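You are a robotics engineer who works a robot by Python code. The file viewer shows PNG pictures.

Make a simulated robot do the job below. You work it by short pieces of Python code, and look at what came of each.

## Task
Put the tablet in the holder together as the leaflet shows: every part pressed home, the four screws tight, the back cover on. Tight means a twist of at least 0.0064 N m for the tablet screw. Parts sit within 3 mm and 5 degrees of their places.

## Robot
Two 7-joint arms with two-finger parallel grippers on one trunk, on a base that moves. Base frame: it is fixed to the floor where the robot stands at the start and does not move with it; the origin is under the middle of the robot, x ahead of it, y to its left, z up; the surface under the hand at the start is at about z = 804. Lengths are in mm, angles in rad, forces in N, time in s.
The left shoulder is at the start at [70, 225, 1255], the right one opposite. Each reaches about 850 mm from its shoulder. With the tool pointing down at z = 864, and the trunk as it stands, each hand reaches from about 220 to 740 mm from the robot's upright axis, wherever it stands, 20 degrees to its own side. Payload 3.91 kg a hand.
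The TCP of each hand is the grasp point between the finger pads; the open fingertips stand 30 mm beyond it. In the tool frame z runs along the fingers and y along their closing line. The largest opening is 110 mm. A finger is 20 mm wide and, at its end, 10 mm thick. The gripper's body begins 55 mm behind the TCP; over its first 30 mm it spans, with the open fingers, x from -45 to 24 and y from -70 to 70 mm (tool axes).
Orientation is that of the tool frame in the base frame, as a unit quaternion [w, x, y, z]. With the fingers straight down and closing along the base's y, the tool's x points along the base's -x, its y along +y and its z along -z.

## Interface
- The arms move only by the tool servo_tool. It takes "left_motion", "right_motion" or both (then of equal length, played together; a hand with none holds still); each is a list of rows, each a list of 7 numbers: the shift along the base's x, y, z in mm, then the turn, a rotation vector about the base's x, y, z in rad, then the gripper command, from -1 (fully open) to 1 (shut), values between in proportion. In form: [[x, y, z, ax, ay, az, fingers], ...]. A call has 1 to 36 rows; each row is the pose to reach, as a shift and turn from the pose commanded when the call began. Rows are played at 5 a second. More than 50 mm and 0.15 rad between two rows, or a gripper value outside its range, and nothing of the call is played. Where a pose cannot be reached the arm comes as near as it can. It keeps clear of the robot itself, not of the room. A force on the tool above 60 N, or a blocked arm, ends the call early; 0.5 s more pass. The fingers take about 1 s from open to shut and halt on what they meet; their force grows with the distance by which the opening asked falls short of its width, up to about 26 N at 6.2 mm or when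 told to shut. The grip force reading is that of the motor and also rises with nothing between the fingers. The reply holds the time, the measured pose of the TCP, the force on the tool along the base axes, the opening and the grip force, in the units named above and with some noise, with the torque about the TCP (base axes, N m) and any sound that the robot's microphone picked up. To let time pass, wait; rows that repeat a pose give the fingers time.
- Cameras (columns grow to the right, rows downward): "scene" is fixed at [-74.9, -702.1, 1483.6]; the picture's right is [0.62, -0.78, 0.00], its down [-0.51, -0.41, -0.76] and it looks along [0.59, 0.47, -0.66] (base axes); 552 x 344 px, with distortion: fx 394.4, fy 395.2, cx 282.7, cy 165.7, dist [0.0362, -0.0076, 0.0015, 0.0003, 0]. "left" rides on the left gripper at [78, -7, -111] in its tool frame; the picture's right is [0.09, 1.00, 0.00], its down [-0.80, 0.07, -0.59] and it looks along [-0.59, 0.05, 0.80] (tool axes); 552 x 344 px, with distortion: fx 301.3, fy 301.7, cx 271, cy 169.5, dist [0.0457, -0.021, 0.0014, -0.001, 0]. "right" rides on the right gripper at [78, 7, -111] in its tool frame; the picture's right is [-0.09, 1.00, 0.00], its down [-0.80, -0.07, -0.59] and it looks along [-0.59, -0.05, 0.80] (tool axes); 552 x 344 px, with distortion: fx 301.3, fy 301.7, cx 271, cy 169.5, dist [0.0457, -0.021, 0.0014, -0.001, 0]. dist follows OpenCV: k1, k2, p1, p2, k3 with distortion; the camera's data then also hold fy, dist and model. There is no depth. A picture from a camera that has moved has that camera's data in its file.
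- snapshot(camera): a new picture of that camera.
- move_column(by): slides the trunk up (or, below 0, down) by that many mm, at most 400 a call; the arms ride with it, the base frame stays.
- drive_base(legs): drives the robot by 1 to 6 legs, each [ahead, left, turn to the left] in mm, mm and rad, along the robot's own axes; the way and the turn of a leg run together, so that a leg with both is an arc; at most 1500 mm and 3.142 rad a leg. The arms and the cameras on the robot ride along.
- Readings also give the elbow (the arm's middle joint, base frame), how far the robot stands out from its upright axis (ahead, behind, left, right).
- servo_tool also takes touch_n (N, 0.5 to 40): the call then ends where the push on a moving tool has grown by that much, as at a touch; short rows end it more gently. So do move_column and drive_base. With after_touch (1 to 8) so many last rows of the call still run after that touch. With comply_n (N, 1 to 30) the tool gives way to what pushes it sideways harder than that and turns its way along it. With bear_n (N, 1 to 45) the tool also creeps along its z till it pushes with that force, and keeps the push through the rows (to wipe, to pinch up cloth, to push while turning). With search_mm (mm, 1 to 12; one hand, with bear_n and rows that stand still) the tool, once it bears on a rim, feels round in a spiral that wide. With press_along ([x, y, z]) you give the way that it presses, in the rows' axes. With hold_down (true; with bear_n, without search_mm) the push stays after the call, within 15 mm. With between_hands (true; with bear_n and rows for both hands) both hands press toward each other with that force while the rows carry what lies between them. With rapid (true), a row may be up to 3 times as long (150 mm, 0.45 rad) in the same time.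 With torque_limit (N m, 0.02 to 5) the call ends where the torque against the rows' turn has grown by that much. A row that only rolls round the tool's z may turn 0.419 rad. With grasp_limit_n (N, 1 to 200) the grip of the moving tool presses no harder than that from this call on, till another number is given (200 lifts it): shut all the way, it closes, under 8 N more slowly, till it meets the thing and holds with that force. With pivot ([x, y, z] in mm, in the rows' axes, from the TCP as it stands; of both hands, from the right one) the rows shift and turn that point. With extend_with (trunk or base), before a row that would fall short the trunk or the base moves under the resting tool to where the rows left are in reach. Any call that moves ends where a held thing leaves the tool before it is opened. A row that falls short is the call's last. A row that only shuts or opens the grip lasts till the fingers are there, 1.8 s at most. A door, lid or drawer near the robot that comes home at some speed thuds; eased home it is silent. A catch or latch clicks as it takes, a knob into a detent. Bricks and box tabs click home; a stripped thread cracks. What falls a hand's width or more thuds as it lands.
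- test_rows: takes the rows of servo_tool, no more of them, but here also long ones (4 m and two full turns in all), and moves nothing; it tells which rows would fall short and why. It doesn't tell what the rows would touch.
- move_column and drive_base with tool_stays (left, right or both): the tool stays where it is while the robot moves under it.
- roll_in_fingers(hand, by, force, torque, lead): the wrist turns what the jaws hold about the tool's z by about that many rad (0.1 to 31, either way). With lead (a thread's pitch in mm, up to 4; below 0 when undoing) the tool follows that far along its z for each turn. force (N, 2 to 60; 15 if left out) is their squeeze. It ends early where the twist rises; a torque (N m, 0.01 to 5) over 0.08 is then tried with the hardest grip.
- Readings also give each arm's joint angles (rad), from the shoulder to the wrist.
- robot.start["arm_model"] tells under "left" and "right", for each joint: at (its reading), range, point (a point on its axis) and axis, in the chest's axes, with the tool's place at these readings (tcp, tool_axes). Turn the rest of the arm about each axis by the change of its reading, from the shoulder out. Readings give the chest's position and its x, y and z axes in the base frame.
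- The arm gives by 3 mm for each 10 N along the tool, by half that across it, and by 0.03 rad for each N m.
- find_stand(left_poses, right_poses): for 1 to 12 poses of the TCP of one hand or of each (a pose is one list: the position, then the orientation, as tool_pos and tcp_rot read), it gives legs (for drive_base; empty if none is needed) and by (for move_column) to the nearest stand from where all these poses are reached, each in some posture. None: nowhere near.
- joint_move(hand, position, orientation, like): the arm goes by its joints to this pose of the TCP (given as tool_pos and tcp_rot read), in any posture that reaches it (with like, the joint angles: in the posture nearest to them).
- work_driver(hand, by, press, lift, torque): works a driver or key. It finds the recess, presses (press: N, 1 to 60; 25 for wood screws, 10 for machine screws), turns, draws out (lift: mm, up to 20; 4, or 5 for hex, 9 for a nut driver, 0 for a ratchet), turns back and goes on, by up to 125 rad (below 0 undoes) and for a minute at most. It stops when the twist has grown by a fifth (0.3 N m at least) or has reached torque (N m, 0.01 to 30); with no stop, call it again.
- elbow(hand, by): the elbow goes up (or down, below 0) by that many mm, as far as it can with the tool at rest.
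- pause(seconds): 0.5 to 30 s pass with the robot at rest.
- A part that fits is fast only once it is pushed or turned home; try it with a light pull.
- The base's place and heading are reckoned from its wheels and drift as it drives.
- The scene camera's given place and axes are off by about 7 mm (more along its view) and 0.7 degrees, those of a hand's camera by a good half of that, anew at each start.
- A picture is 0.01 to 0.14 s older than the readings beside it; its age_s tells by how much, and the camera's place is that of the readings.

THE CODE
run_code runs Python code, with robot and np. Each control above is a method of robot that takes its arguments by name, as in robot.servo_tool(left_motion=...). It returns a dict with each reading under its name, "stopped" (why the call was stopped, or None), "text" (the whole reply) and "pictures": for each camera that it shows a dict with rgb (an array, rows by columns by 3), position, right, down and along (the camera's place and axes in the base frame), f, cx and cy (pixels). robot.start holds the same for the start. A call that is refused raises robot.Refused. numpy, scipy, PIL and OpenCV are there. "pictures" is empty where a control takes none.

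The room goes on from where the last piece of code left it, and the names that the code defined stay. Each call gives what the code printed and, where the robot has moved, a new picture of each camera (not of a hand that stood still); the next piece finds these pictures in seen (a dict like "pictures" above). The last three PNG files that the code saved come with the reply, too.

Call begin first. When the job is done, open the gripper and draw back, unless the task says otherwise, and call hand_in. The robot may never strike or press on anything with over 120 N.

Request:
begin()

```text
The code runs in /workdir/runs/start0.
t: 0.0
left_tool_pos: [443.2, -24.5, 1154.5]
left_tcp_rot: [-0.001, 0.0, 1.0, 0.001]
left_contact_force: [0.7, -0.5, 0.5]
left_moment: [0.01, -0.03, -0.02]
left_grip_width: 110.0
left_grip_force: 0.2
left_joint angles: [2.588, 0.002, -2.257, 1.716, -0.733, 0.915, -2.958]
left_elbow: [238.5, 209.8, 1506.1]
right_tool_pos: [337.9, -384.2, 1077.9]
right_tcp_rot: [-0.001, -0.001, 1.0, 0.001]
right_contact_force: [-0.6, 1.3, -0.2]
right_moment: [0.01, 0.0, -0.02]
right_grip_width: 110.2
right_grip_force: 0.1
right_joint angles: [0.127, 2.222, -0.157, 2.26, -1.126, 0.482, 2.276]
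right_elbow: [66.0, -463.9, 1436.7]
trunk travel left (down, up): [-750.0, 190.0]
robot x, y, heading: [-2.4, -1.1, 0.001]
stands out: [490.0, 265.0, 289.0, 548.0]
chest position: [4.3, -2.1, 1254.8]
chest axes: [[1.0, 0.0, -0.003], [0.0, 1.0, 0.0019], [0.003, -0.0019, 1.0]]
at 0 s; pictures: scene, right, left
```

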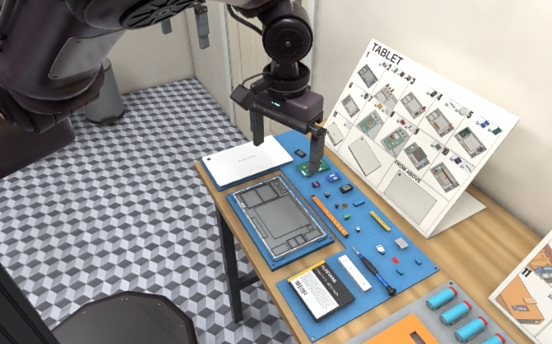

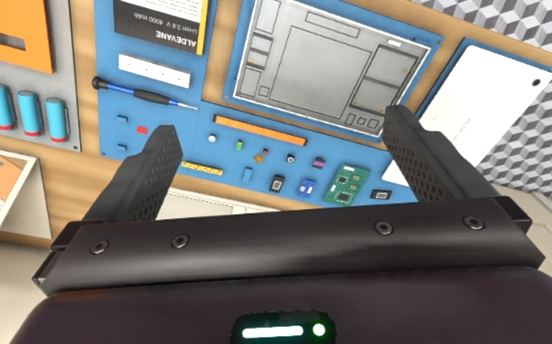

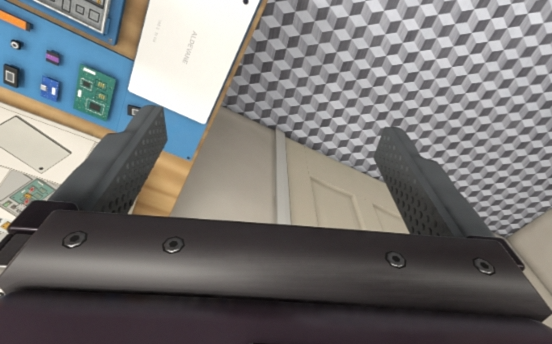

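```python
import cv2, json
from PIL import Image
print(robot.start.keys())
for k,v in robot.start['pictures'].items():
    print(k,{a:(b if a!='rgb' else b.shape) for a,b in v.items()})
print(robot.start['arm_model'])
def up(rgb,name,s=3,box=None):
    im=Image.fromarray(np.asarray(rgb).astype(np.uint8))
    if box: im=im.crop(box)
    im=im.resize((int(im.width*s),int(im.height*s)),Image.BICUBIC); im.save(name)
up(robot.start['pictures']['scene']['rgb'],'a.png',4,(180,20,552,344))
up(robot.start['pictures']['right']['rgb'],'b.png',3)
```

```text
dict_keys(['stopped', 'text', 't', 'left_tool_pos', 'left_tcp_rot', 'left_contact_force', 'left_moment', 'left_grip_width', 'left_grip_force', 'left_joint angles', 'left_elbow', 'right_tool_pos', 'right_tcp_rot', 'right_contact_force', 'right_moment', 'right_grip_width', 'right_grip_force', 'right_joint angles', 'right_elbow', 'trunk travel left (down, up)', 'robot x, y, heading', 'stands out', 'chest position', 'chest axes', 'pictures', 'arm_model'])
scene {'position': array([ -74.9, -702.1, 1483.6]), 'right': array([ 0.6217, -0.7833,  0.    ]), 'down': array([-0.5136, -0.4076, -0.7551]), 'along': array([ 0.5914,  0.4694, -0.6557]), 'f': 394.4, 'cx': 282.7, 'cy': 165.7, 'fy': 395.2, 'dist': array([ 0.0362, -0.0076,  0.0015,  0.0003,  0.    ]), 'model': 'radial', 'age_s': 0.042, 'rgb': (344, 552, 3)}
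right {'position': array([ 259.6, -377.7, 1188.9]), 'right': array([0.0882, 0.9961, 0.0013]), 'down': array([ 0.8024, -0.0719,  0.5925]), 'along': array([ 0.5903, -0.0512, -0.8056]), 'f': 301.3, 'cx': 271.0, 'cy': 169.5, 'fy': 301.7, 'dist': array([ 0.0457, -0.021 ,  0.0014, -0.001 ,  0.    ]), 'model': 'radial', 'age_s': 0.014, 'rgb': (344, 552, 3)}
left {'position': array([ 364.5,  -30.9, 1265.3]), 'right': array([-0.0863,  0.9963,  0.0014]), 'down': array([0.8012, 0.0685, 0.5945]), 'along': array([ 0.5921,  0.0525, -0.8041]), 'f': 301.3, 'cx': 271.0, 'cy': 169.5, 'fy': 301.7, 'dist': array([ 0.0457, -0.021 ,  0.0014, -0.001 ,  0.    ]), 'model': 'radial', 'age_s': 0.029, 'rgb': (344, 552, 3)}
{'left': {'at': [2.58832, 0.00122, -2.25706, 1.71636, -0.73269, 0.91473, -2.95763], 'range': [[-1.15192, 2.96706], [-0.40143, 2.56563], [-2.56563, 2.56563], [0.03491, 2.51327], [-1.46608, 1.46608], [-2.00713, 2.00713], [-3.00197, 3.00197]], 'point': [[66.2, 157.4, 0.1], [66.2, 227.4, 0.0], [113.3, 227.6, 76.7], [233.9, 212.7, 249.1], [376.6, -7.9, 136.9], [435.3, -18.9, 91.5], [435.5, -19.0, 36.5]], 'axis': [[0.0, -1.0, 0.0019], [-0.8524, 0.001, 0.523], [-0.523, -0.0028, -0.8524], [0.659, 0.6329, -0.4064], [-0.5959, 0.1096, -0.7956], [0.1829, 0.9831, -0.0016], [-0.0049, 0.0025, 1.0]], 'slides': [False, False, False, False, False, False, False], 'tcp': [436.2, -19.4, -98.5], 'tool_axes': [[-1.0, 0.0, -0.0049], [0.0, 1.0, -0.0025], [0.0049, -0.0025, -1.0]]}, 'right': {'at': [0.12654, 2.2225, -0.15656, 2.26003, -1.12486, 0.48258, 2.27643], 'range': [[-1.15192, 2.96706], [-0.40143, 2.56563], [-2.56563, 2.56563], [0.03491, 2.51327], [-1.46608, 1.46608], [-2.00713, 2.00713], [-3.00197, 3.00197]], 'point': [[66.2, -152.6, 0.7], [66.2, -222.6, 0.8], [59.1, -294.1, 55.1], [62.6, -462.7, 181.8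], [307.2, -353.1, 83.0], [330.1, -379.7, 16.7], [330.3, -379.9, -38.3]], 'axis': [[0.0, -1.0, 0.0019], [-0.9916, -0.0002, -0.1292], [-0.0784, -0.7939, 0.603], [0.0531, 0.6007, 0.7977], [0.5725, -0.6728, 0.4685], [0.7611, 0.6487, 0.0015], [0.0044, -0.0028, -1.0]], 'slides': [False, False, False, False, False, False, False], 'tcp': [330.9, -380.3, -173.3], 'tool_axes': [[-1.0, -0.0002, -0.0044], [-0.0002, 1.0, -0.0028], [0.0044, -0.0028, -1.0]]}}
at 0 s; pictures: a.png, b.png
```

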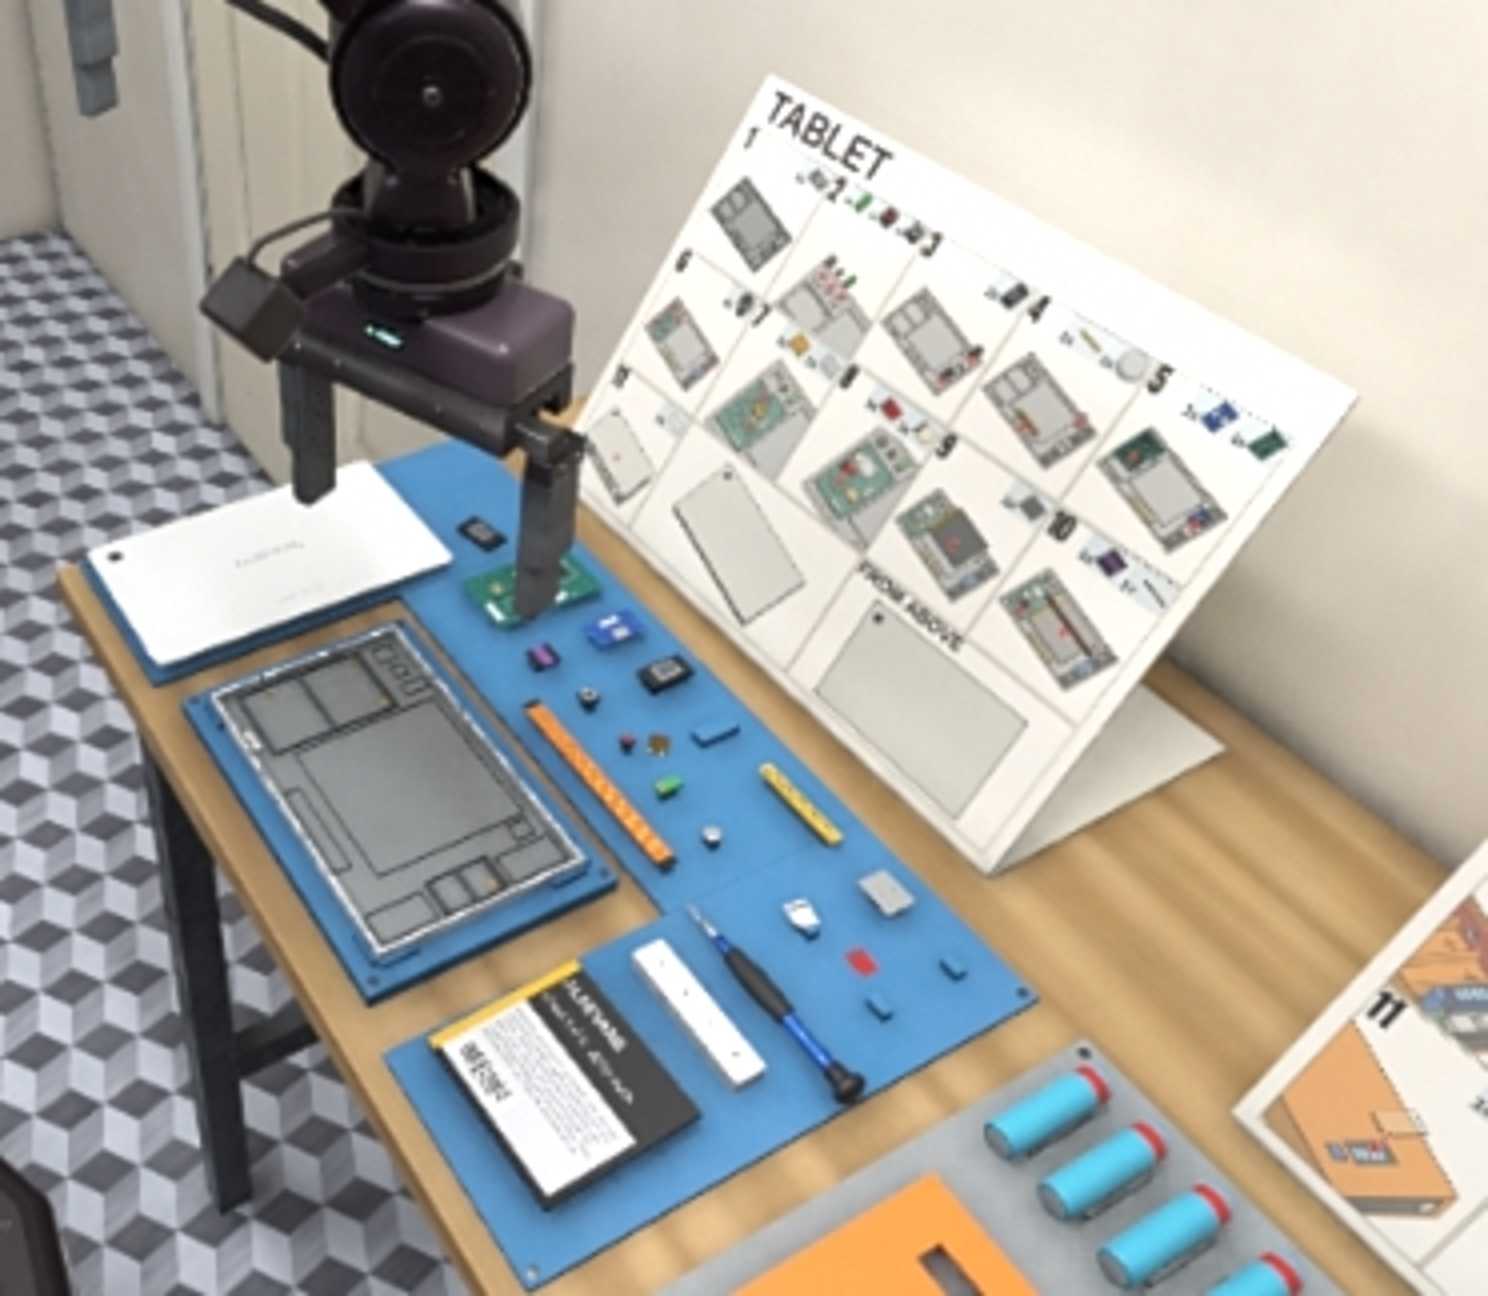

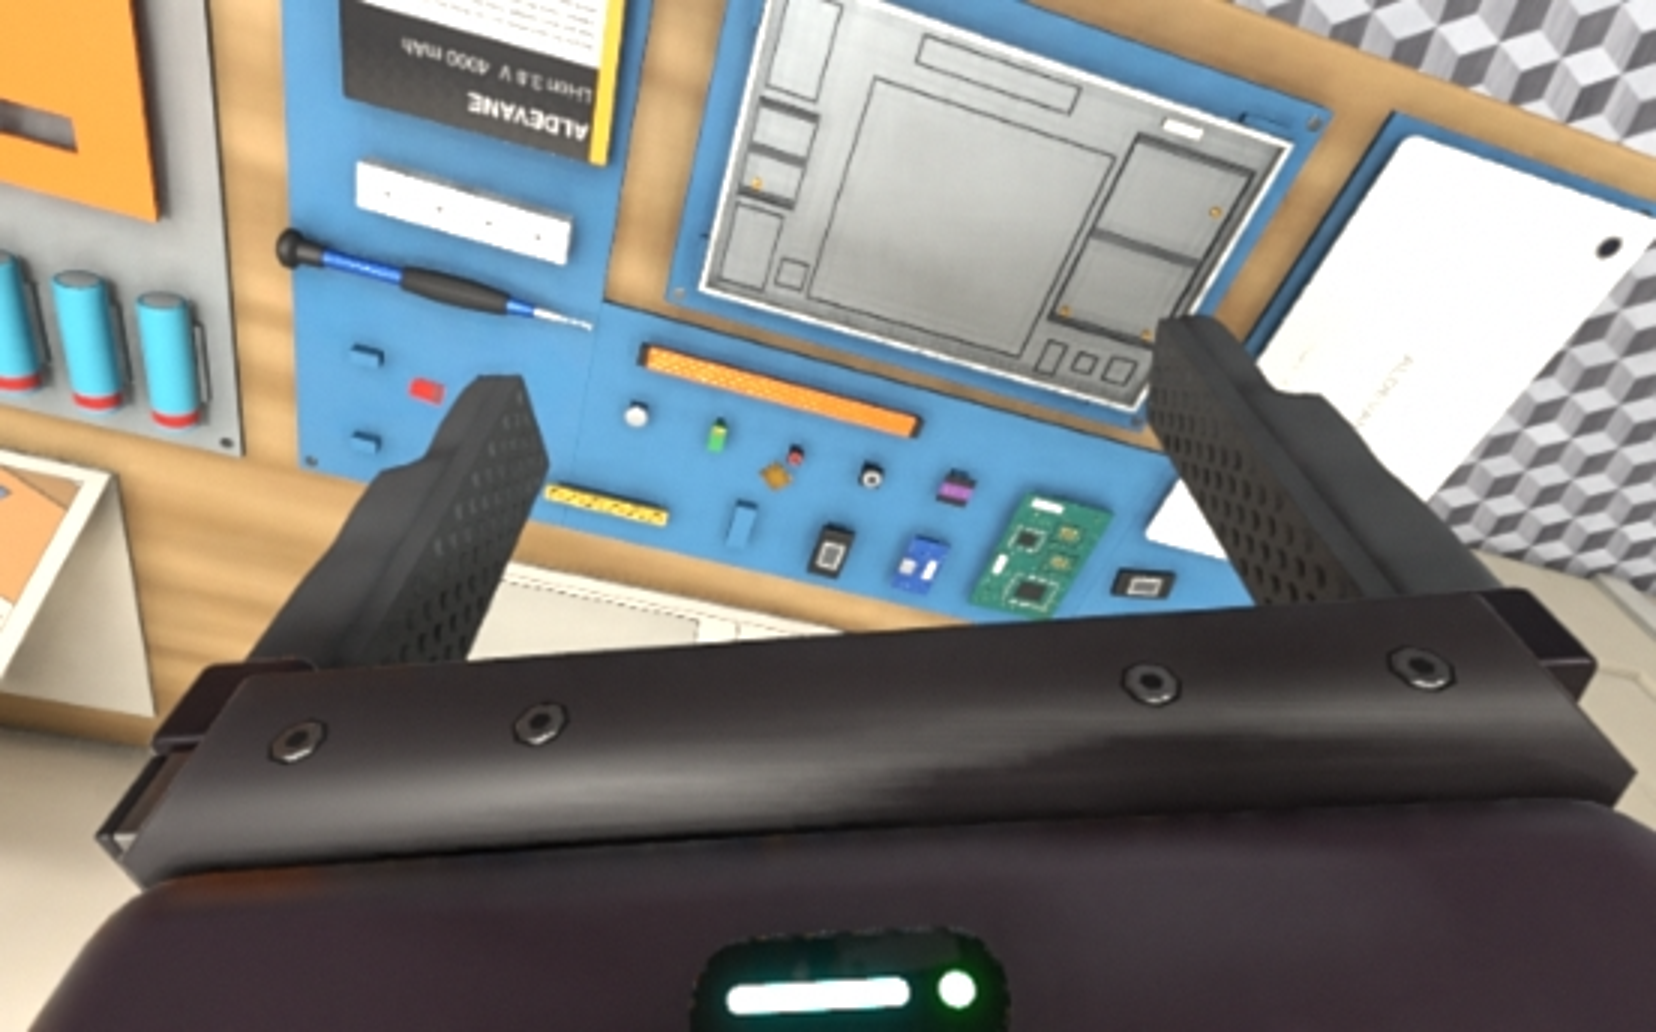

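```python
from scipy.spatial.transform import Rotation as Rot
import pickle, time
def K_of(p): return np.array([[p['f'],0,p['cx']],[0,p['fy'],p['cy']],[0,0,1]])
def Rc_of(p): 
    M=np.array([p['right'],p['down'],p['along']]).T
    u,s,vt=np.linalg.svd(M); return u@vt
def ray(p,uv):
    uv=np.array(uv,float).reshape(-1,1,2)
    n=cv2.undistortPoints(uv,K_of(p),np.array(p['dist'])).reshape(-1,2)
    d=np.c_[n,np.ones(len(n))]@Rc_of(p).T
    return d/np.linalg.norm(d,axis=1,keepdims=True)
def onz(p,uv,z):
    d=ray(p,uv); o=np.array(p['position'])
    return (o+d*((z-o[2])/d[:,2:3])).squeeze()
def proj(p,X):
    X=np.array(X,float).reshape(-1,3)
    Xc=(X-p['position'])@Rc_of(p)
    uv,_=cv2.projectPoints(Xc,np.zeros(3),np.zeros(3),K_of(p),np.array(p['dist']))
    return uv.reshape(-1,2).squeeze()
def tri(obs):
    A=np.zeros((3,3));b=np.zeros(3)
    for p,uv in obs:
        d=ray(p,uv)[0];M=np.eye(3)-np.outer(d,d);A+=M;b+=M@p['position']
    X=np.linalg.solve(A,b)
    return X,[np.round(proj(p,X)-uv,1) for p,uv in obs]
np.set_printoptions(precision=2,suppress=True,linewidth=160)
S=robot.start['pictures']['scene'];R0=robot.start['pictures']['right'];L0=robot.start['pictures']['left']
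def s4(u,v): return (180+(u+.5)/4-.5,20+(v+.5)/4-.5)
def r3(u,v): return ((u+.5)/3-.5,(v+.5)/3-.5)
for n,a,b in [('red',(862,962),(427,390)),('vib',(712,833),(636,414)),('hole',(114,555),(1608,246)),('matscrew',(1021,993),(311,461)),('holdscrew',(604,872),(680,293))]:
    print(n,tri([(S,s4(*a)),(R0,r3(*b))]))
for n,a in [('leafBR',(992,873)),('leafBL',(560,465)),('tableNL',(60,570)),('table near',(480,1290)),('back',(1226,747))]:
    print(n,onz(S,s4(*a),804))
for n,a in [('TL',(770,75)),('TR',(1358,397))]:
    for z in (950,1000,1050): print(n,onz(S,s4(*a),z))
```

```text
red (array([ 453.4 , -579.58,  802.93]), [array([ 0.6, -0.5]), array([ 0.2, -1.1])])
vib (array([ 468.83, -480.26,  815.34]), [array([ 0.3, -0.3]), array([ 0.1, -0.6])])
hole (array([424.23, -61.03, 820.9 ]), [array([1.1, 0.7]), array([ 3.6, -0.5])])
matscrew (array([ 487.1 , -650.08,  802.95]), [array([ 0.7, -0.8]), array([ 0.2, -1.4])])
holdscrew (array([ 410.99, -448.71,  814.07]), [array([ 0.5, -0.3]), array([ 0.4, -1. ])])
leafBR [ 547.06 -608.08  804.  ]
leafBL [ 706.46 -217.56  804.  ]
tableNL [404.29 -23.59 804.  ]
table near [ 193.28 -526.5   804.  ]
back [ 720.15 -676.09  804.  ]
TL [1082.45 -155.44  950.  ]
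TL [ 974.   -206.66 1000.  ]
TL [ 865.55 -257.89 1050.  ]
TR [ 885.12 -651.71  950.  ]
TR [ 795.17 -656.43 1000.  ]
TR [ 705.21 -661.16 1050.  ]
at 0 s; pictures: none, as the robot has not moved
```

```python
r=robot.drive_base(legs=[[0,0,-0.397],[20,-150,0]])
print(r['text'])
```

```text
t: 3.3
left_tool_pos: [361.8, -338.8, 1152.5]
left_tcp_rot: [-0.001, 0.197, 0.98, 0.002]
left_contact_force: [0.1, -0.3, 0.0]
left_moment: [-0.02, -0.02, 0.03]
left_grip_width: 110.0
left_grip_force: 0.0
left_joint angles: [2.588, 0.002, -2.258, 1.716, -0.733, 0.916, -2.958]
left_elbow: [262.8, -42.1, 1504.7]
right_tool_pos: [124.3, -629.0, 1077.4]
right_tcp_rot: [0.0, 0.197, 0.98, 0.002]
right_contact_force: [-0.2, 0.0, -0.1]
right_moment: [0.02, -0.03, 0.01]
right_grip_width: 110.2
right_grip_force: 0.1
right_joint angles: [0.126, 2.222, -0.154, 2.26, -1.126, 0.485, 2.278]
right_elbow: [-156.7, -597.8, 1436.6]
trunk travel left (down, up): [-750.0, 190.0]
robot x, y, heading: [-38.7, -142.3, -0.395]
stands out: [490.0, 265.0, 288.0, 549.0]
chest position: [-36.9, -148.5, 1254.6]
chest axes: [[0.9228, -0.3852, -0.0031], [0.3852, 0.9228, 0.0026], [0.0018, -0.0036, 1.0]]
at 3 s; pictures: scene, right, left
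```

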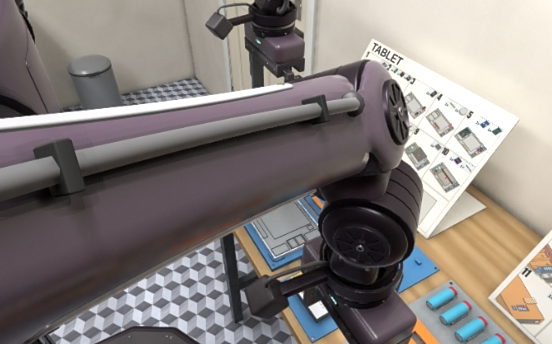

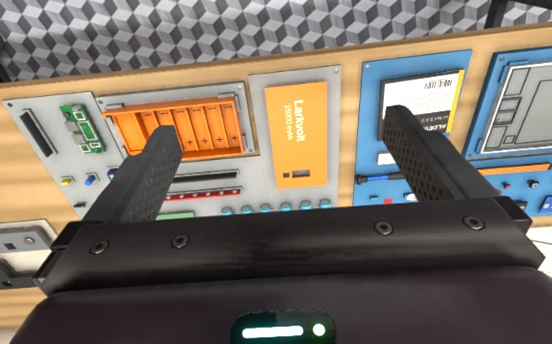

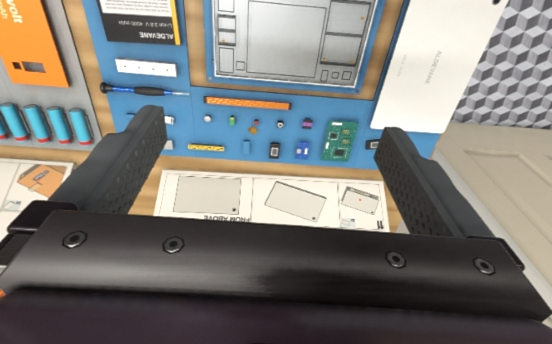

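```python
lib=r'''
import numpy as np, cv2, pickle, time
from PIL import Image, ImageDraw
from scipy.spatial.transform import Rotation as Rot
TH=-0.397; O=np.array([-38.7,-142.3,0.])
RW=Rot.from_euler('z',TH).as_matrix()
def toW(p): return RW.T@(np.array(p,float)-O)
def toB(p): return RW@np.array(p,float)+O
def q2R(q): return Rot.from_quat([q[1],q[2],q[3],q[0]]).as_matrix()
def R2q(R):
    q=Rot.from_matrix(R).as_quat(); return [float(q[3]),float(q[0]),float(q[1]),float(q[2])]
def Rz(a): return Rot.from_euler('z',a,degrees=True).as_matrix()
def Ry(a): return Rot.from_euler('y',a,degrees=True).as_matrix()
def Rx(a): return Rot.from_euler('x',a,degrees=True).as_matrix()
D0=np.diag([-1.,1,-1])
def Rd(yaw=0,tilt=0,roll=0):
    # tilt>0: fingers swing away from the camera side
    return Rz(yaw)@Ry(-tilt)@Rx(roll)@D0
ST={'last':None,'grip':{'left':-1.,'right':-1.}}
def upd(r):
    if 'left_tool_pos' in r: ST['last']=r
    return r
def pose(h,r=None):
    r=r or ST['last']
    return toW(r[h+'_tool_pos']), RW.T@q2R(r[h+'_tcp_rot'])
def force(h,r=None):
    r=r or ST['last']; return RW.T@np.array(r[h+'_contact_force'])
def moment(h,r=None):
    r=r or ST['last']; return RW.T@np.array(r[h+'_moment'])
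def picW(p):
    q=dict(p); q['position']=toW(p['position'])
    for k in ('right','down','along'): q[k]=RW.T@np.array(p[k])
    return q
def gw(w): return float(np.clip(1-2*w/110.,-1,1))
def ypr(R):
    M=R@D0.T; e=Rot.from_matrix(M).as_euler('ZYX',degrees=True); return np.array([e[0],-e[1],e[2]])
def st(h,r=None):
    r=r or ST['last']; p,R=pose(h,r)
    print(h,'t',r['t'],'p',p.round(1),'ypr',ypr(R).round(1),'F',force(h,r).round(1),'M',moment(h,r).round(2),'w',r[h+'_grip_width'],'gf',r[h+'_grip_force'],'q',np.round(r[h+'_joint angles'],2),'stop:',r['stopped'])
def extra(r):
    keys=('t:','left_','right_','trunk travel','robot x','stands out','chest ')
    for l in r['text'].split('\n'):
        if l.strip() and not l.startswith(keys): print('   >>',l)
def mkrows(dp,rv,g,step=40,astep=0.13,n=None):
    n=n or int(max(1,np.ceil(np.linalg.norm(dp)/step),np.ceil(np.linalg.norm(rv)/astep)))
    return [[*map(float,RW@dp*(i+1)/n),*map(float,RW@rv*(i+1)/n),float(g)] for i in range(n)]
def delta(h,p,R):
    p0,R0=pose(h)
    dp=np.zeros(3) if p is None else np.array(p,float)-p0
    rv=np.zeros(3) if R is None else Rot.from_matrix(R@R0.T).as_rotvec()
    return dp,rv
def test(h,p,R):
    dp,rv=delta(h,p,R)
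    r=robot.test_rows(**{h+'_motion':mkrows(dp,rv,ST['grip'][h])[:36]}); print(r['text']); return r
def rel(h,dp=(0,0,0),rv=(0,0,0),g=None,step=40,astep=0.13,hold=0,n=None,quiet=True,**kw):
    if g is not None: ST['grip'][h]=g
    dp=np.array(dp,float);rv=np.array(rv,float)
    rows=mkrows(dp,rv,ST['grip'][h],step,astep,n)
    if len(rows)+hold>36:
        rel(h,dp/2,rv/2,g,step,astep,0,None,quiet,**kw)
        if ST['last']['stopped']: return ST['last']
        return rel(h,dp/2,rv/2,g,step,astep,hold,None,quiet,**kw)
    rows+= [rows[-1]]*hold
    r=upd(robot.servo_tool(**{h+'_motion':rows},**kw))
    extra(r)
    if not quiet or r['stopped']: st(h)
    return r
def go(h,p=None,R=None,g=None,fix=0,**kw):
    dp,rv=delta(h,p,R)
    r=rel(h,dp,rv,g,**kw)
    for i in range(fix):
        if r['stopped']: break
        dp,rv=delta(h,p,R)
        if np.linalg.norm(dp)<0.25 and np.linalg.norm(rv)<0.004: break
        r=rel(h,dp,rv,hold=1)
    return r
PICS={}
def snap(c,name=None):
    r=robot.snapshot(camera=c); upd(r)
    p=picW(r['pictures'][c])
    if c!='scene': p['tool']=pose(c); p['w']=ST['last'][c+'_grip_width']
    p['cam']=c
    if name: PICS[name]=p
    return p
'''
open('lib.py','w').write(lib); exec(lib)
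upd(r); st('left'); st('right')
rr=robot.snapshot(camera='left'); print(rr.keys()); print(rr['text'])
for P in [(547,-608,804),(706,-217,804),(844,-268,1060),(687,-662,1060),(404,-23,804),(193,-526,804)]: print(toW(P))
```

```text
left t 3.3 p [ 445.3  -26.4 1152.5] ypr [ 0.  -0.2  0.2] F [ 0.2 -0.2  0. ] M [-0.01 -0.03  0.03] w 110.0 gf 0.0 q [ 2.59  0.   -2.26  1.72 -0.73  0.92 -2.96] stop: None
right t 3.3 p [ 338.5 -385.8 1077.4] ypr [ 0.  -0.   0.2] F [-0.2 -0.1 -0.1] M [ 0.03 -0.02  0.01] w 110.2 gf 0.1 q [ 0.13  2.22 -0.15  2.26 -1.13  0.48  2.28] stop: None
dict_keys(['stopped', 'text', 'taken', 'pictures'])
taken
[ 720.21 -203.02  804.  ]
[715.66 219.05 804.  ]
[ 862.65  225.38 1060.  ]
[ 870.2  -198.69 1060.  ]
[362.14 281.19 804.  ]
[ 362.04 -264.27  804.  ]
at 3 s; pictures: none, as the robot has not moved
```

```python
lib2=r'''
CAMT={'left':np.array([78.,-7,-111]),'right':np.array([78.,7,-111])}
def snap(c,name=None):
    r=robot.snapshot(camera=c)
    p=picW(r['pictures'][c])
    if c!='scene': p['tool']=pose(c); p['w']=ST['last'][c+'_grip_width']
    p['cam']=c
    if name: PICS[name]=p
    return p
LN=np.array([-0.866,0,0.5]); LU=np.array([0.5,0,0.866]); L0_=np.array([718.,0,804])
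def leafpose(h,y,s,d,tilt=37):
    R=Rd(0,tilt); c=L0_+LU*s+np.array([0,y,0])+LN*d
    return c-R@CAMT[h],R
'''
exec(lib2)
for y,s in [(150,240),(0,240),(-150,240),(150,60),(-150,60)]:
    p,R=leafpose('left',y,s,200); print(p); test('left',p,R)
```

```text
[ 793.9   157.   1070.13]
left hand would fall short: row 4, 5, 6, 7, 8, 9, 10, 11 (row 4: joint 3, 7 at its end (1 is at the shoulder); short by 31.0 mm and 0.052 rad; another posture of the arm reaches the last pose; with extend_with the robot looks for a place from which the rows are in reach)
[ 793.9     7.   1070.13]
left hand would fall short: row 4, 5, 6, 7, 8, 9 (row 4: joint 3, 7 at its end (1 is at the shoulder); short by 11.0 mm and 0.017 rad; another posture of the arm reaches the last pose; with extend_with the robot looks for a place from which the rows are in reach)
[ 793.9  -143.   1070.13]
left hand would fall short: row 4, 5, 6, 7, 8, 9, 10 (row 4: the arm would meet the robot's body; short by 26.0 mm and 0.052 rad; no clear posture reaches the last pose from here; it does with the base 71.0 mm ahead and -71.0 to the left; with extend_with the robot looks for a place from which the rows are in reach)
[703.9  157.   914.25]
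left hand would fall short: row 4, 5, 6, 7, 8, 9, 10 (row 4: joint 3, 7 at its end (1 is at the shoulder); short by 12.0 mm and 0.017 rad; another posture of the arm reaches the last pose; with extend_with the robot looks for a place from which the rows are in reach)
[ 703.9  -143.    914.25]
left hand would fall short: row 5, 6, 7, 8, 9, 10 (row 5: the arm would meet the robot's body; short by 5.0 mm and 0.0 rad; no clear posture reaches the last pose from here; it does with the base 100.0 mm ahead and 0.0 to the left; it does with the tool turned by [-0.419, -0.227, -0.227] rad about the base axes; with extend_with the robot looks for a place from which the rows are in reach)
at 3 s; pictures: scene
```

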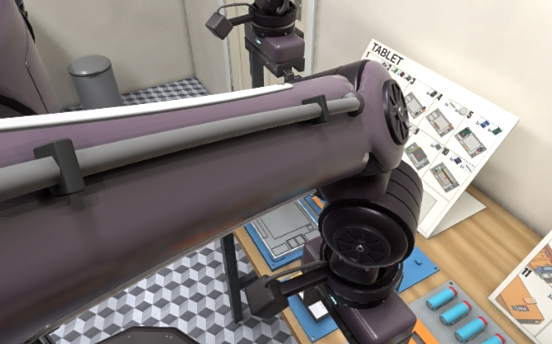

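```python
lib3=r'''
from scipy.optimize import least_squares
AM=robot.start['arm_model']
def chestT(r=None):
    r=r or ST['last']
    return toW(r['chest position']), RW.T@np.array(r['chest axes']).T
def fk(h,q,allp=False):
    m=AM[h]; R=np.eye(3); t=np.zeros(3); pts=[]
    for i in range(7):
        a=np.array(m['axis'][i]);a=a/np.linalg.norm(a); p=np.array(m['point'][i])
        pts.append(R@p+t)
        Ri=Rot.from_rotvec(a*(q[i]-m['at'][i])).as_matrix()
        t=R@(p-Ri@p)+t; R=R@Ri
    cp,cR=chestT()
    P=cp+cR@(R@np.array(m['tcp'])+t); RR=cR@R@np.array(m['tool_axes']).T
    if allp: return P,RR,np.array([cp+cR@x for x in pts])
    return P,RR
def ik(h,p,R,q0,wreg=0.3):
    rg=np.array(AM[h]['range']); q0=np.clip(q0,rg[:,0]+.03,rg[:,1]-.03)
    def f(q):
        P,RR=fk(h,q); return np.r_[P-p,200*Rot.from_matrix(RR@R.T).as_rotvec(),wreg*(q-q0)]
    s=least_squares(f,q0,bounds=(rg[:,0]+.02,rg[:,1]-.02),max_nfev=60)
    return s.x,np.linalg.norm(s.fun[:6])
def iks(h,p,R,n=25,seed=0):
    rg=np.array(AM[h]['range']); rs=np.random.RandomState(seed); out=[]
    for i in range(n):
        q,e=ik(h,p,R,rs.uniform(rg[:,0],rg[:,1]))
        if e<1.5: out.append((np.min(np.minimum(q-rg[:,0],rg[:,1]-q)),q))
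    out.sort(key=lambda a:-a[0]); return out
def jm(h,p,R,like=None):
    kw={} if like is None else {'like':[float(x) for x in like]}
    r=upd(robot.joint_move(hand=h,position=[float(x) for x in toB(p)],orientation=R2q(RW@R),**kw)); extra(r); st(h); return r
'''
exec(lib3)
for h in ('left','right'):
    print(fk(h,ST['last'][h+'_joint angles'])[0],pose(h)[0])
for h,p,R in [('left',(480,0,850),Rd(0)),('left',(480,0,850),Rd(-90)),('left',(480,0,850),Rd(90)),('right',(480,0,850),Rd(0)),('left',*leafpose('left',100,240,200))]:
    print(h,p,ypr(R))
    for m,q in iks(h,np.array(p,float),R,14)[:7]: print('  ',round(m,2),q,fk(h,q,True)[2][3].round(0))
```

```text
[ 440.13  -23.   1154.72] [ 445.33  -26.36 1152.5 ]
[ 335.02 -383.7  1079.64] [ 338.51 -385.82 1077.4 ]
left (480, 0, 850) [ 0. -0.  0.]
   0.2 [ 0.28 -0.15 -0.46  1.49 -0.04 -1.81  0.53] [167. 168. 976.]
   0.2 [ 0.27 -0.17 -0.44  1.49 -0.13 -1.81  0.59] [166. 165. 976.]
   0.19 [ 0.32 -0.11 -0.6   1.47  0.4  -1.81  0.21] [179. 179. 978.]
   0.09 [ 0.31 -0.31 -0.15  1.38 -0.96 -1.87  1.18] [175. 129. 989.]
left (480, 0, 850) [-90.  -0.   0.]
   0.2 [ 0.28 -0.15 -0.46  1.49 -0.04 -1.81 -1.05] [167. 168. 976.]
   0.2 [ 0.27 -0.16 -0.45  1.49 -0.08 -1.81 -1.02] [167. 167. 976.]
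   0.2 [ 0.27 -0.17 -0.42  1.49 -0.18 -1.81 -0.95] [166. 163. 976.]
   0.12 [ 0.29 -0.28 -0.21  1.41 -0.82 -1.85 -0.49] [172. 136. 986.]
   0.02 [ 0.36 -0.38 -0.02  1.3  -1.26 -1.94 -0.17] [ 186.  111. 1001.]
   0.02 [ 1.21  0.16 -1.51  1.23 -1.45 -0.33  1.04] [ 350.  252. 1151.]
   0.02 [ 1.21  0.16 -1.51  1.23 -1.45 -0.33  1.04] [ 350.  252. 1151.]
left (480, 0, 850) [90. -0.  0.]
   0.2 [ 0.27 -0.17 -0.44  1.49 -0.13 -1.81  2.16] [166. 165. 976.]
   0.17 [ 0.38 -0.09 -0.71  1.42  0.76 -1.84  1.53] [195. 184. 984.]
   0.15 [ 1.36  0.15 -1.74  1.28 -1.32 -0.15 -2.02] [ 362.  249. 1188.]
   0.02 [ 1.21  0.16 -1.51  1.23 -1.45 -0.33 -2.11] [ 350.  252. 1151.]
   0.02 [ 1.21  0.16 -1.51  1.23 -1.45 -0.33 -2.11] [ 350.  252. 1151.]
right (480, 0, 850) [ 0. -0.  0.]
   0.2 [ 0.28 -0.16 -0.47  1.48 -0.03 -1.8   0.53] [ 169. -171.  976.]
   0.2 [ 0.28 -0.17 -0.44  1.48 -0.13 -1.81  0.6 ] [ 168. -168.  976.]
   0.19 [ 0.32 -0.11 -0.61  1.46  0.41 -1.81  0.22] [ 181. -182.  979.]
   0.09 [ 0.31 -0.31 -0.16  1.37 -0.95 -1.86  1.19] [ 177. -133.  990.]
left [ 793.9   107.   1070.13] [ 0. 37.  0.]
   0.46 [ 1.25  0.05 -0.51  0.66 -0.72 -1.07  1.07] [ 360.  230. 1176.]
   0.43 [ 1.18  0.03 -0.41  0.72 -0.59 -1.15  0.89] [ 355.  223. 1159.]
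   0.42 [ 1.53  0.07 -1.21  0.45 -1.01 -0.51  1.68] [ 371.  225. 1250.]
   0.3 [ 1.07 -0.11 -0.22  0.82  0.01 -1.26  0.23] [ 340.  187. 1129.]
   0.28 [ 1.07 -0.12 -0.2   0.82  0.09 -1.26  0.15] [ 340.  182. 1128.]
   0.11 [ 1.14 -0.29  0.02  0.7   0.64 -1.13 -0.47] [ 339.  138. 1151.]
   0.02 [ 1.25 -0.38  0.31  0.58  0.87 -0.92 -0.81] [ 343.  117. 1185.]
at 3 s; pictures: none, as the robot has not moved
```

```python
p,R=np.array([540.,150,1110]),Rd(0,40)
q,e=ik('left',p,R,np.array([0.6,0.1,-0.4,1.5,0,-1.4,0.4]));print(q,e)
r=jm('left',p,R,q)
```

```text
[ 0.38  0.09 -0.26  2.14  0.01 -1.81  0.26] 0.00039059883524772995
left t 10.8 p [ 539.8  149.5 1108.5] ypr [-0.6 40.1  0.3] F [ 0.1 -0.3  0.7] M [-0.01 -0.01  0.  ] w 110.0 gf 0.1 q [ 2.08  0.77 -1.91  2.08 -1.21 -0.35  2.84] stop: None
at 11 s; pictures: scene, left
```

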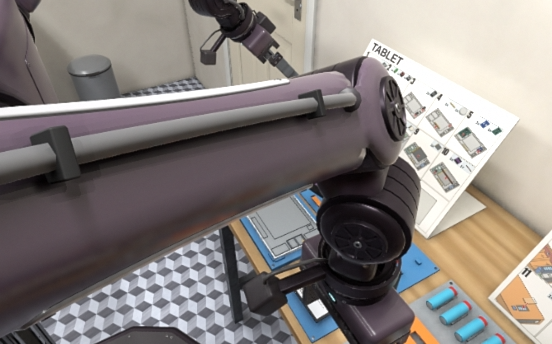

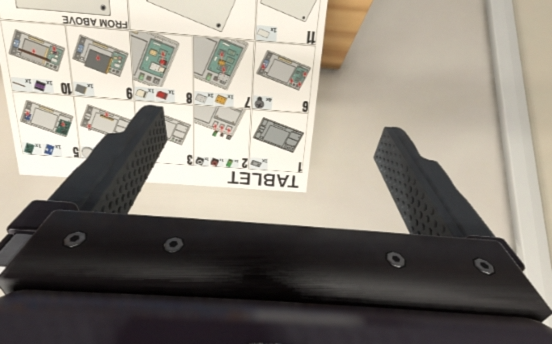

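```python
p,R=np.array([620.,200,1120]),Rd(0,60)
q,e=ik('left',p,R,np.array([0.5,0.2,-0.3,1.7,0,-1.3,0.3]));print(q,e,fk('left',q,True)[2].round(0))
r=jm('left',p,R,q)
```

```text
[ 0.34  0.12 -0.11  2.02 -0.08 -1.31  0.24] 0.0004432815301259076 [[  71.  155. 1255.]
 [  71.  225. 1254.]
 [ 101.  236. 1170.]
 [ 189.  260.  980.]
 [ 403.  217. 1164.]
 [ 455.  200. 1215.]
 [ 503.  200. 1187.]]
left t 13.6 p [ 619.8  200.9 1121.1] ypr [-0.1 59.8 -0.3] F [0.7 0.4 0.1] M [ 0.01 -0.01  0.03] w 110.0 gf 0.1 q [ 0.99  0.92 -0.83  1.98 -0.97 -0.92  1.95] stop: None
at 14 s; pictures: scene, left
```

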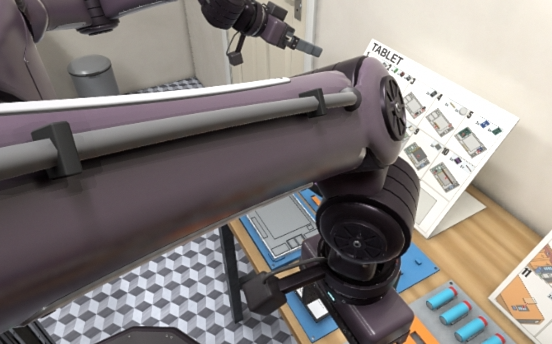

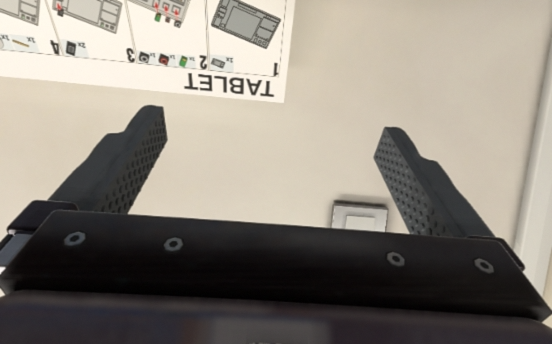

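```python
snap('left','lf0')
p,R=leafpose('left',100,200,290); test('left',p,R)
r=go('left',p,R,hold=1); st('left'); a=snap('left','lf1')
p,R=leafpose('left',-60,200,290); test('left',p,R)
r=go('left',p,R,hold=1); st('left'); b=snap('left','lf2')
up(a['rgb'],'a.png',2);up(b['rgb'],'b.png',2)
```

```text
every row is in reach
   >> left joints allow a turn about the tool's z of: [5.934, -4.014]
left t 15.1 p [ 694.9  108.3 1080.4] ypr [ 0.3 37.1  0.2] F [-0.4  0.  -0.1] M [-0.03  0.01 -0.01] w 110.0 gf 0.0 q [ 1.25  0.34 -0.86  1.22 -1.39 -0.91  2.03] stop: None
every row is in reach
   >> left joints allow a turn about the tool's z of: [6.109, -2.967]
left t 16.9 p [ 696.7  -54.4 1079. ] ypr [-0.3 37.1  0.4] F [ 0.4 -0.   0. ] M [ 0.04 -0.01 -0.03] w 110.0 gf 0.1 q [ 1.36 -0.08 -0.95  0.85 -1.22 -1.02  2.01] stop: None
at 17 s; pictures: scene, left, a.png, b.png
```

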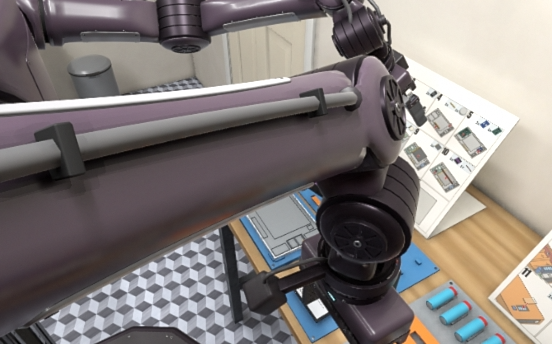

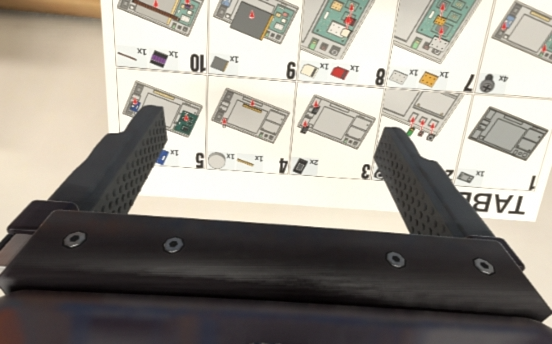

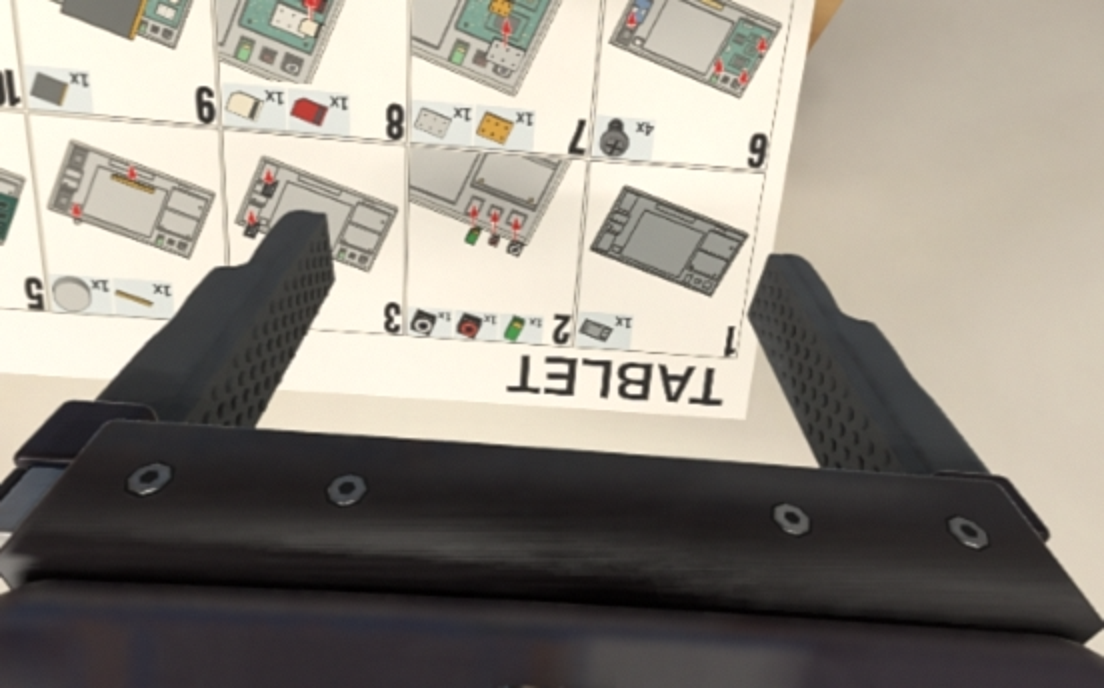

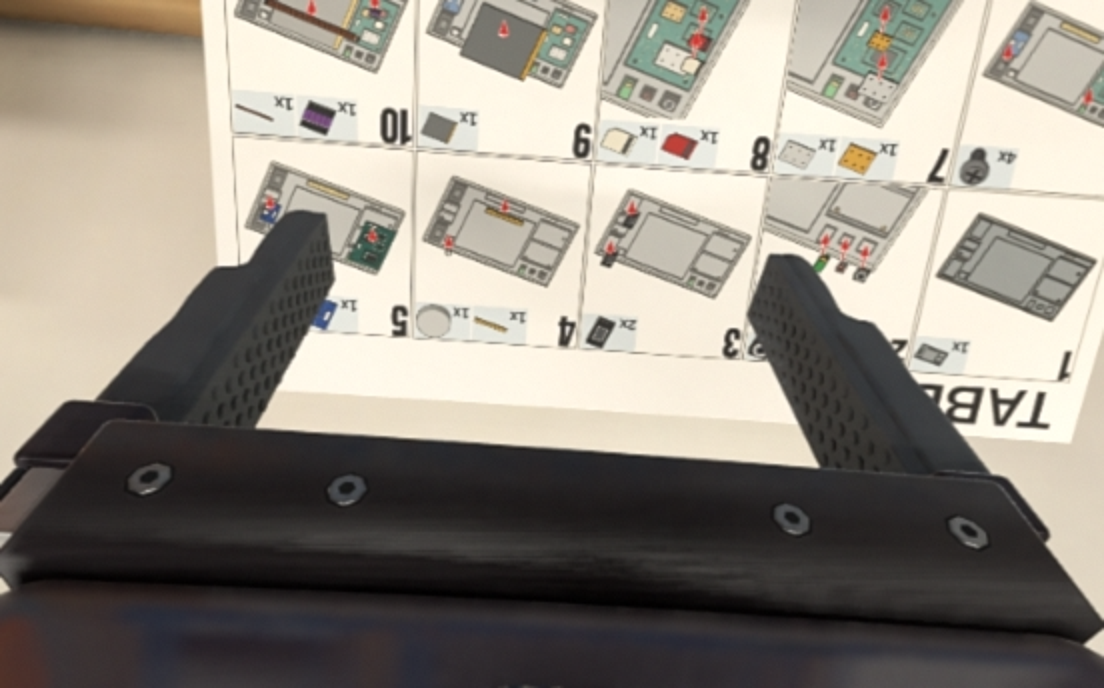

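```python
def h2(u,v,s=2): return ((u+.5)/s-.5,(v+.5)/s-.5)
pts=[]
for n,u1,u2 in [('TL',(746,419),(1071,442)),('g12',(590,159),(949,188)),('g23',(407,143),(770,175)),('g34',(222,128),(594,162)),('g45',(28,112),(415,149)),('t45',(46,309),(412,338))]:
    X,e=tri([(a,h2(*u1)),(b,h2(*u2))]); print(n,X,e,'dist',(X-L0_)@LN,'s',(X-L0_)@LU)
```

```text
TL [ 858.7   221.88 1068.15] [array([-0. ,  0.3]), array([-0. , -0.3])] dist 10.228715476230875 s 299.10394818532404
g12 [799.61 130.87 966.35] [array([-0.1,  1. ]), array([ 0.3, -1. ])] dist 10.501229835363858 s 181.39901908683586
g23 [800.91  49.38 965.83] [array([-0. ,  1.1]), array([ 0.2, -1. ])] dist 9.115044337578837 s 181.59533491951325
g34 [803.57 -30.31 965.  ] [array([0.1, 0.7]), array([ 0.1, -0.7])] dist 6.399203884359821 s 182.2144643290297
g45 [ 805.68 -110.6   964.78] [array([0.1, 0.8]), array([ 0. , -0.8])] dist 4.458871426709152 s 183.08072138137885
t45 [ 843.82 -108.81 1040.99] [array([-0.1,  1.2]), array([ 0.1, -1.2])] dist 9.536789086324788 s 268.1409277616535
at 17 s; pictures: none, as the robot has not moved
```

```python
def rect(p,o,ex,ey,w,h,s=6,interp=cv2.INTER_CUBIC):
    # o: top-left; ex: picture right; ey: picture down; w,h in mm
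    xs=(np.arange(int(w*s))+.5)/s; ys=(np.arange(int(h*s))+.5)/s
    X=np.array(o,float)+xs[None,:,None]*np.array(ex,float)+ys[:,None,None]*np.array(ey,float)
    Xc=(X-p['position'])@Rc_of(p)
    x=Xc[...,0]/Xc[...,2];y=Xc[...,1]/Xc[...,2];k1,k2,p1,p2,k3=p['dist'];r2=np.minimum(x*x+y*y,2.0);f=1+k1*r2+k2*r2*r2
    u=p['f']*(x*f+2*p1*x*y+p2*(r2+2*x*x))+p['cx'];v=p['fy']*(y*f+p1*(r2+2*y*y)+2*p2*x*y)+p['cy']
    return cv2.remap(np.asarray(p['rgb']).astype(np.uint8),u.astype(np.float32),v.astype(np.float32),interp)
def leafrect(p,y,s,w=100,h=100,sc=8):
    o=L0_+LN*8+LU*(s+h/2)+np.array([0,y+w/2,0]); return rect(p,o,(0,-1,0),-LU,w,h,sc)
def save(im,n): Image.fromarray(im).save(n)
LP={}
for k,y,s in [(3,10,225),(2,90,225),(1,171,225),(6,171,140),(7,90,140),(8,10,140)]:
    p,R=leafpose('left',y,s,198)
    r=go('left',p,R,hold=1,step=25); st('left'); LP[k]=[snap('left') for i in range(3)]
    if r['stopped']: break
def panel(k,y,s,sc=8): return np.mean([leafrect(p,y,s,sc=sc) for p in LP[k]],0).astype(np.uint8)
save(np.hstack([panel(1,171,225),panel(2,90,225)]),'a.png')
save(np.hstack([panel(3,10,225),panel(6,171,140)]),'b.png')
save(np.hstack([panel(7,90,140),panel(8,10,140)]),'c.png')
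```

```text
   >> left joints allow a turn about the tool's z of: [4.538, -2.967]
left t 19.3 p [ 786.7   16.5 1055.8] ypr [ 0.1 37.2 -0.4] F [ 1.2  0.7 -0.9] M [-0.05 -0.02  0.04] w 110.0 gf 0.2 q [ 1.46 -0.12 -0.99  0.36 -0.87 -0.74  1.53] stop: None
   >> left joints allow a turn about the tool's z of: [5.76, -3.491]
left t 21.1 p [ 789.7   97.1 1056.7] ypr [-0.3 36.6  0.2] F [ 0.4 -0.3  0.1] M [ 0.01  0.02 -0.01] w 110.0 gf 0.1 q [ 1.41  0.11 -0.98  0.59 -0.98 -0.73  1.57] stop: None
   >> left joints allow a turn about the tool's z of: [5.585, -4.014]
left t 22.6 p [ 788.8  177.2 1055.4] ypr [-0.3 37.  -0.2] F [-0.1 -1.3  0. ] M [-0.02 -0.01  0.03] w 110.0 gf 0.1 q [ 1.37  0.3  -0.98  0.72 -1.02 -0.66  1.55] stop: None
   >> left joints allow a turn about the tool's z of: [5.585, -3.665]
left t 24.6 p [744.4 178.9 984.4] ypr [ 0.4 37.4 -0.1] F [ 0.4 -0.  -0.1] M [0.02 0.03 0.02] w 110.0 gf 0.1 q [ 1.2   0.45 -1.04  1.04 -0.96 -0.69  1.69] stop: None
   >> left joints allow a turn about the tool's z of: [5.76, -3.316]
left t 26.0 p [746.8  97.3 980.3] ypr [ 0.2 36.8  0.4] F [-0.  -0.4  0.6] M [ 0.02 -0.02  0.  ] w 110.0 gf 0.0 q [ 1.22  0.26 -1.05  0.93 -0.94 -0.78  1.71] stop: None
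   >> left joints allow a turn about the tool's z of: [5.934, -2.967]
left t 27.3 p [745.   17.  982.4] ypr [-0.1 37.3 -0.1] F [-0.4 -0.2 -0.1] M [-0.01 -0.01  0.01] w 110.0 gf 0.0 q [ 1.26  0.06 -1.09  0.78 -0.88 -0.82  1.72] stop: None
at 27 s; pictures: scene, left, a.png, b.png, c.png
```

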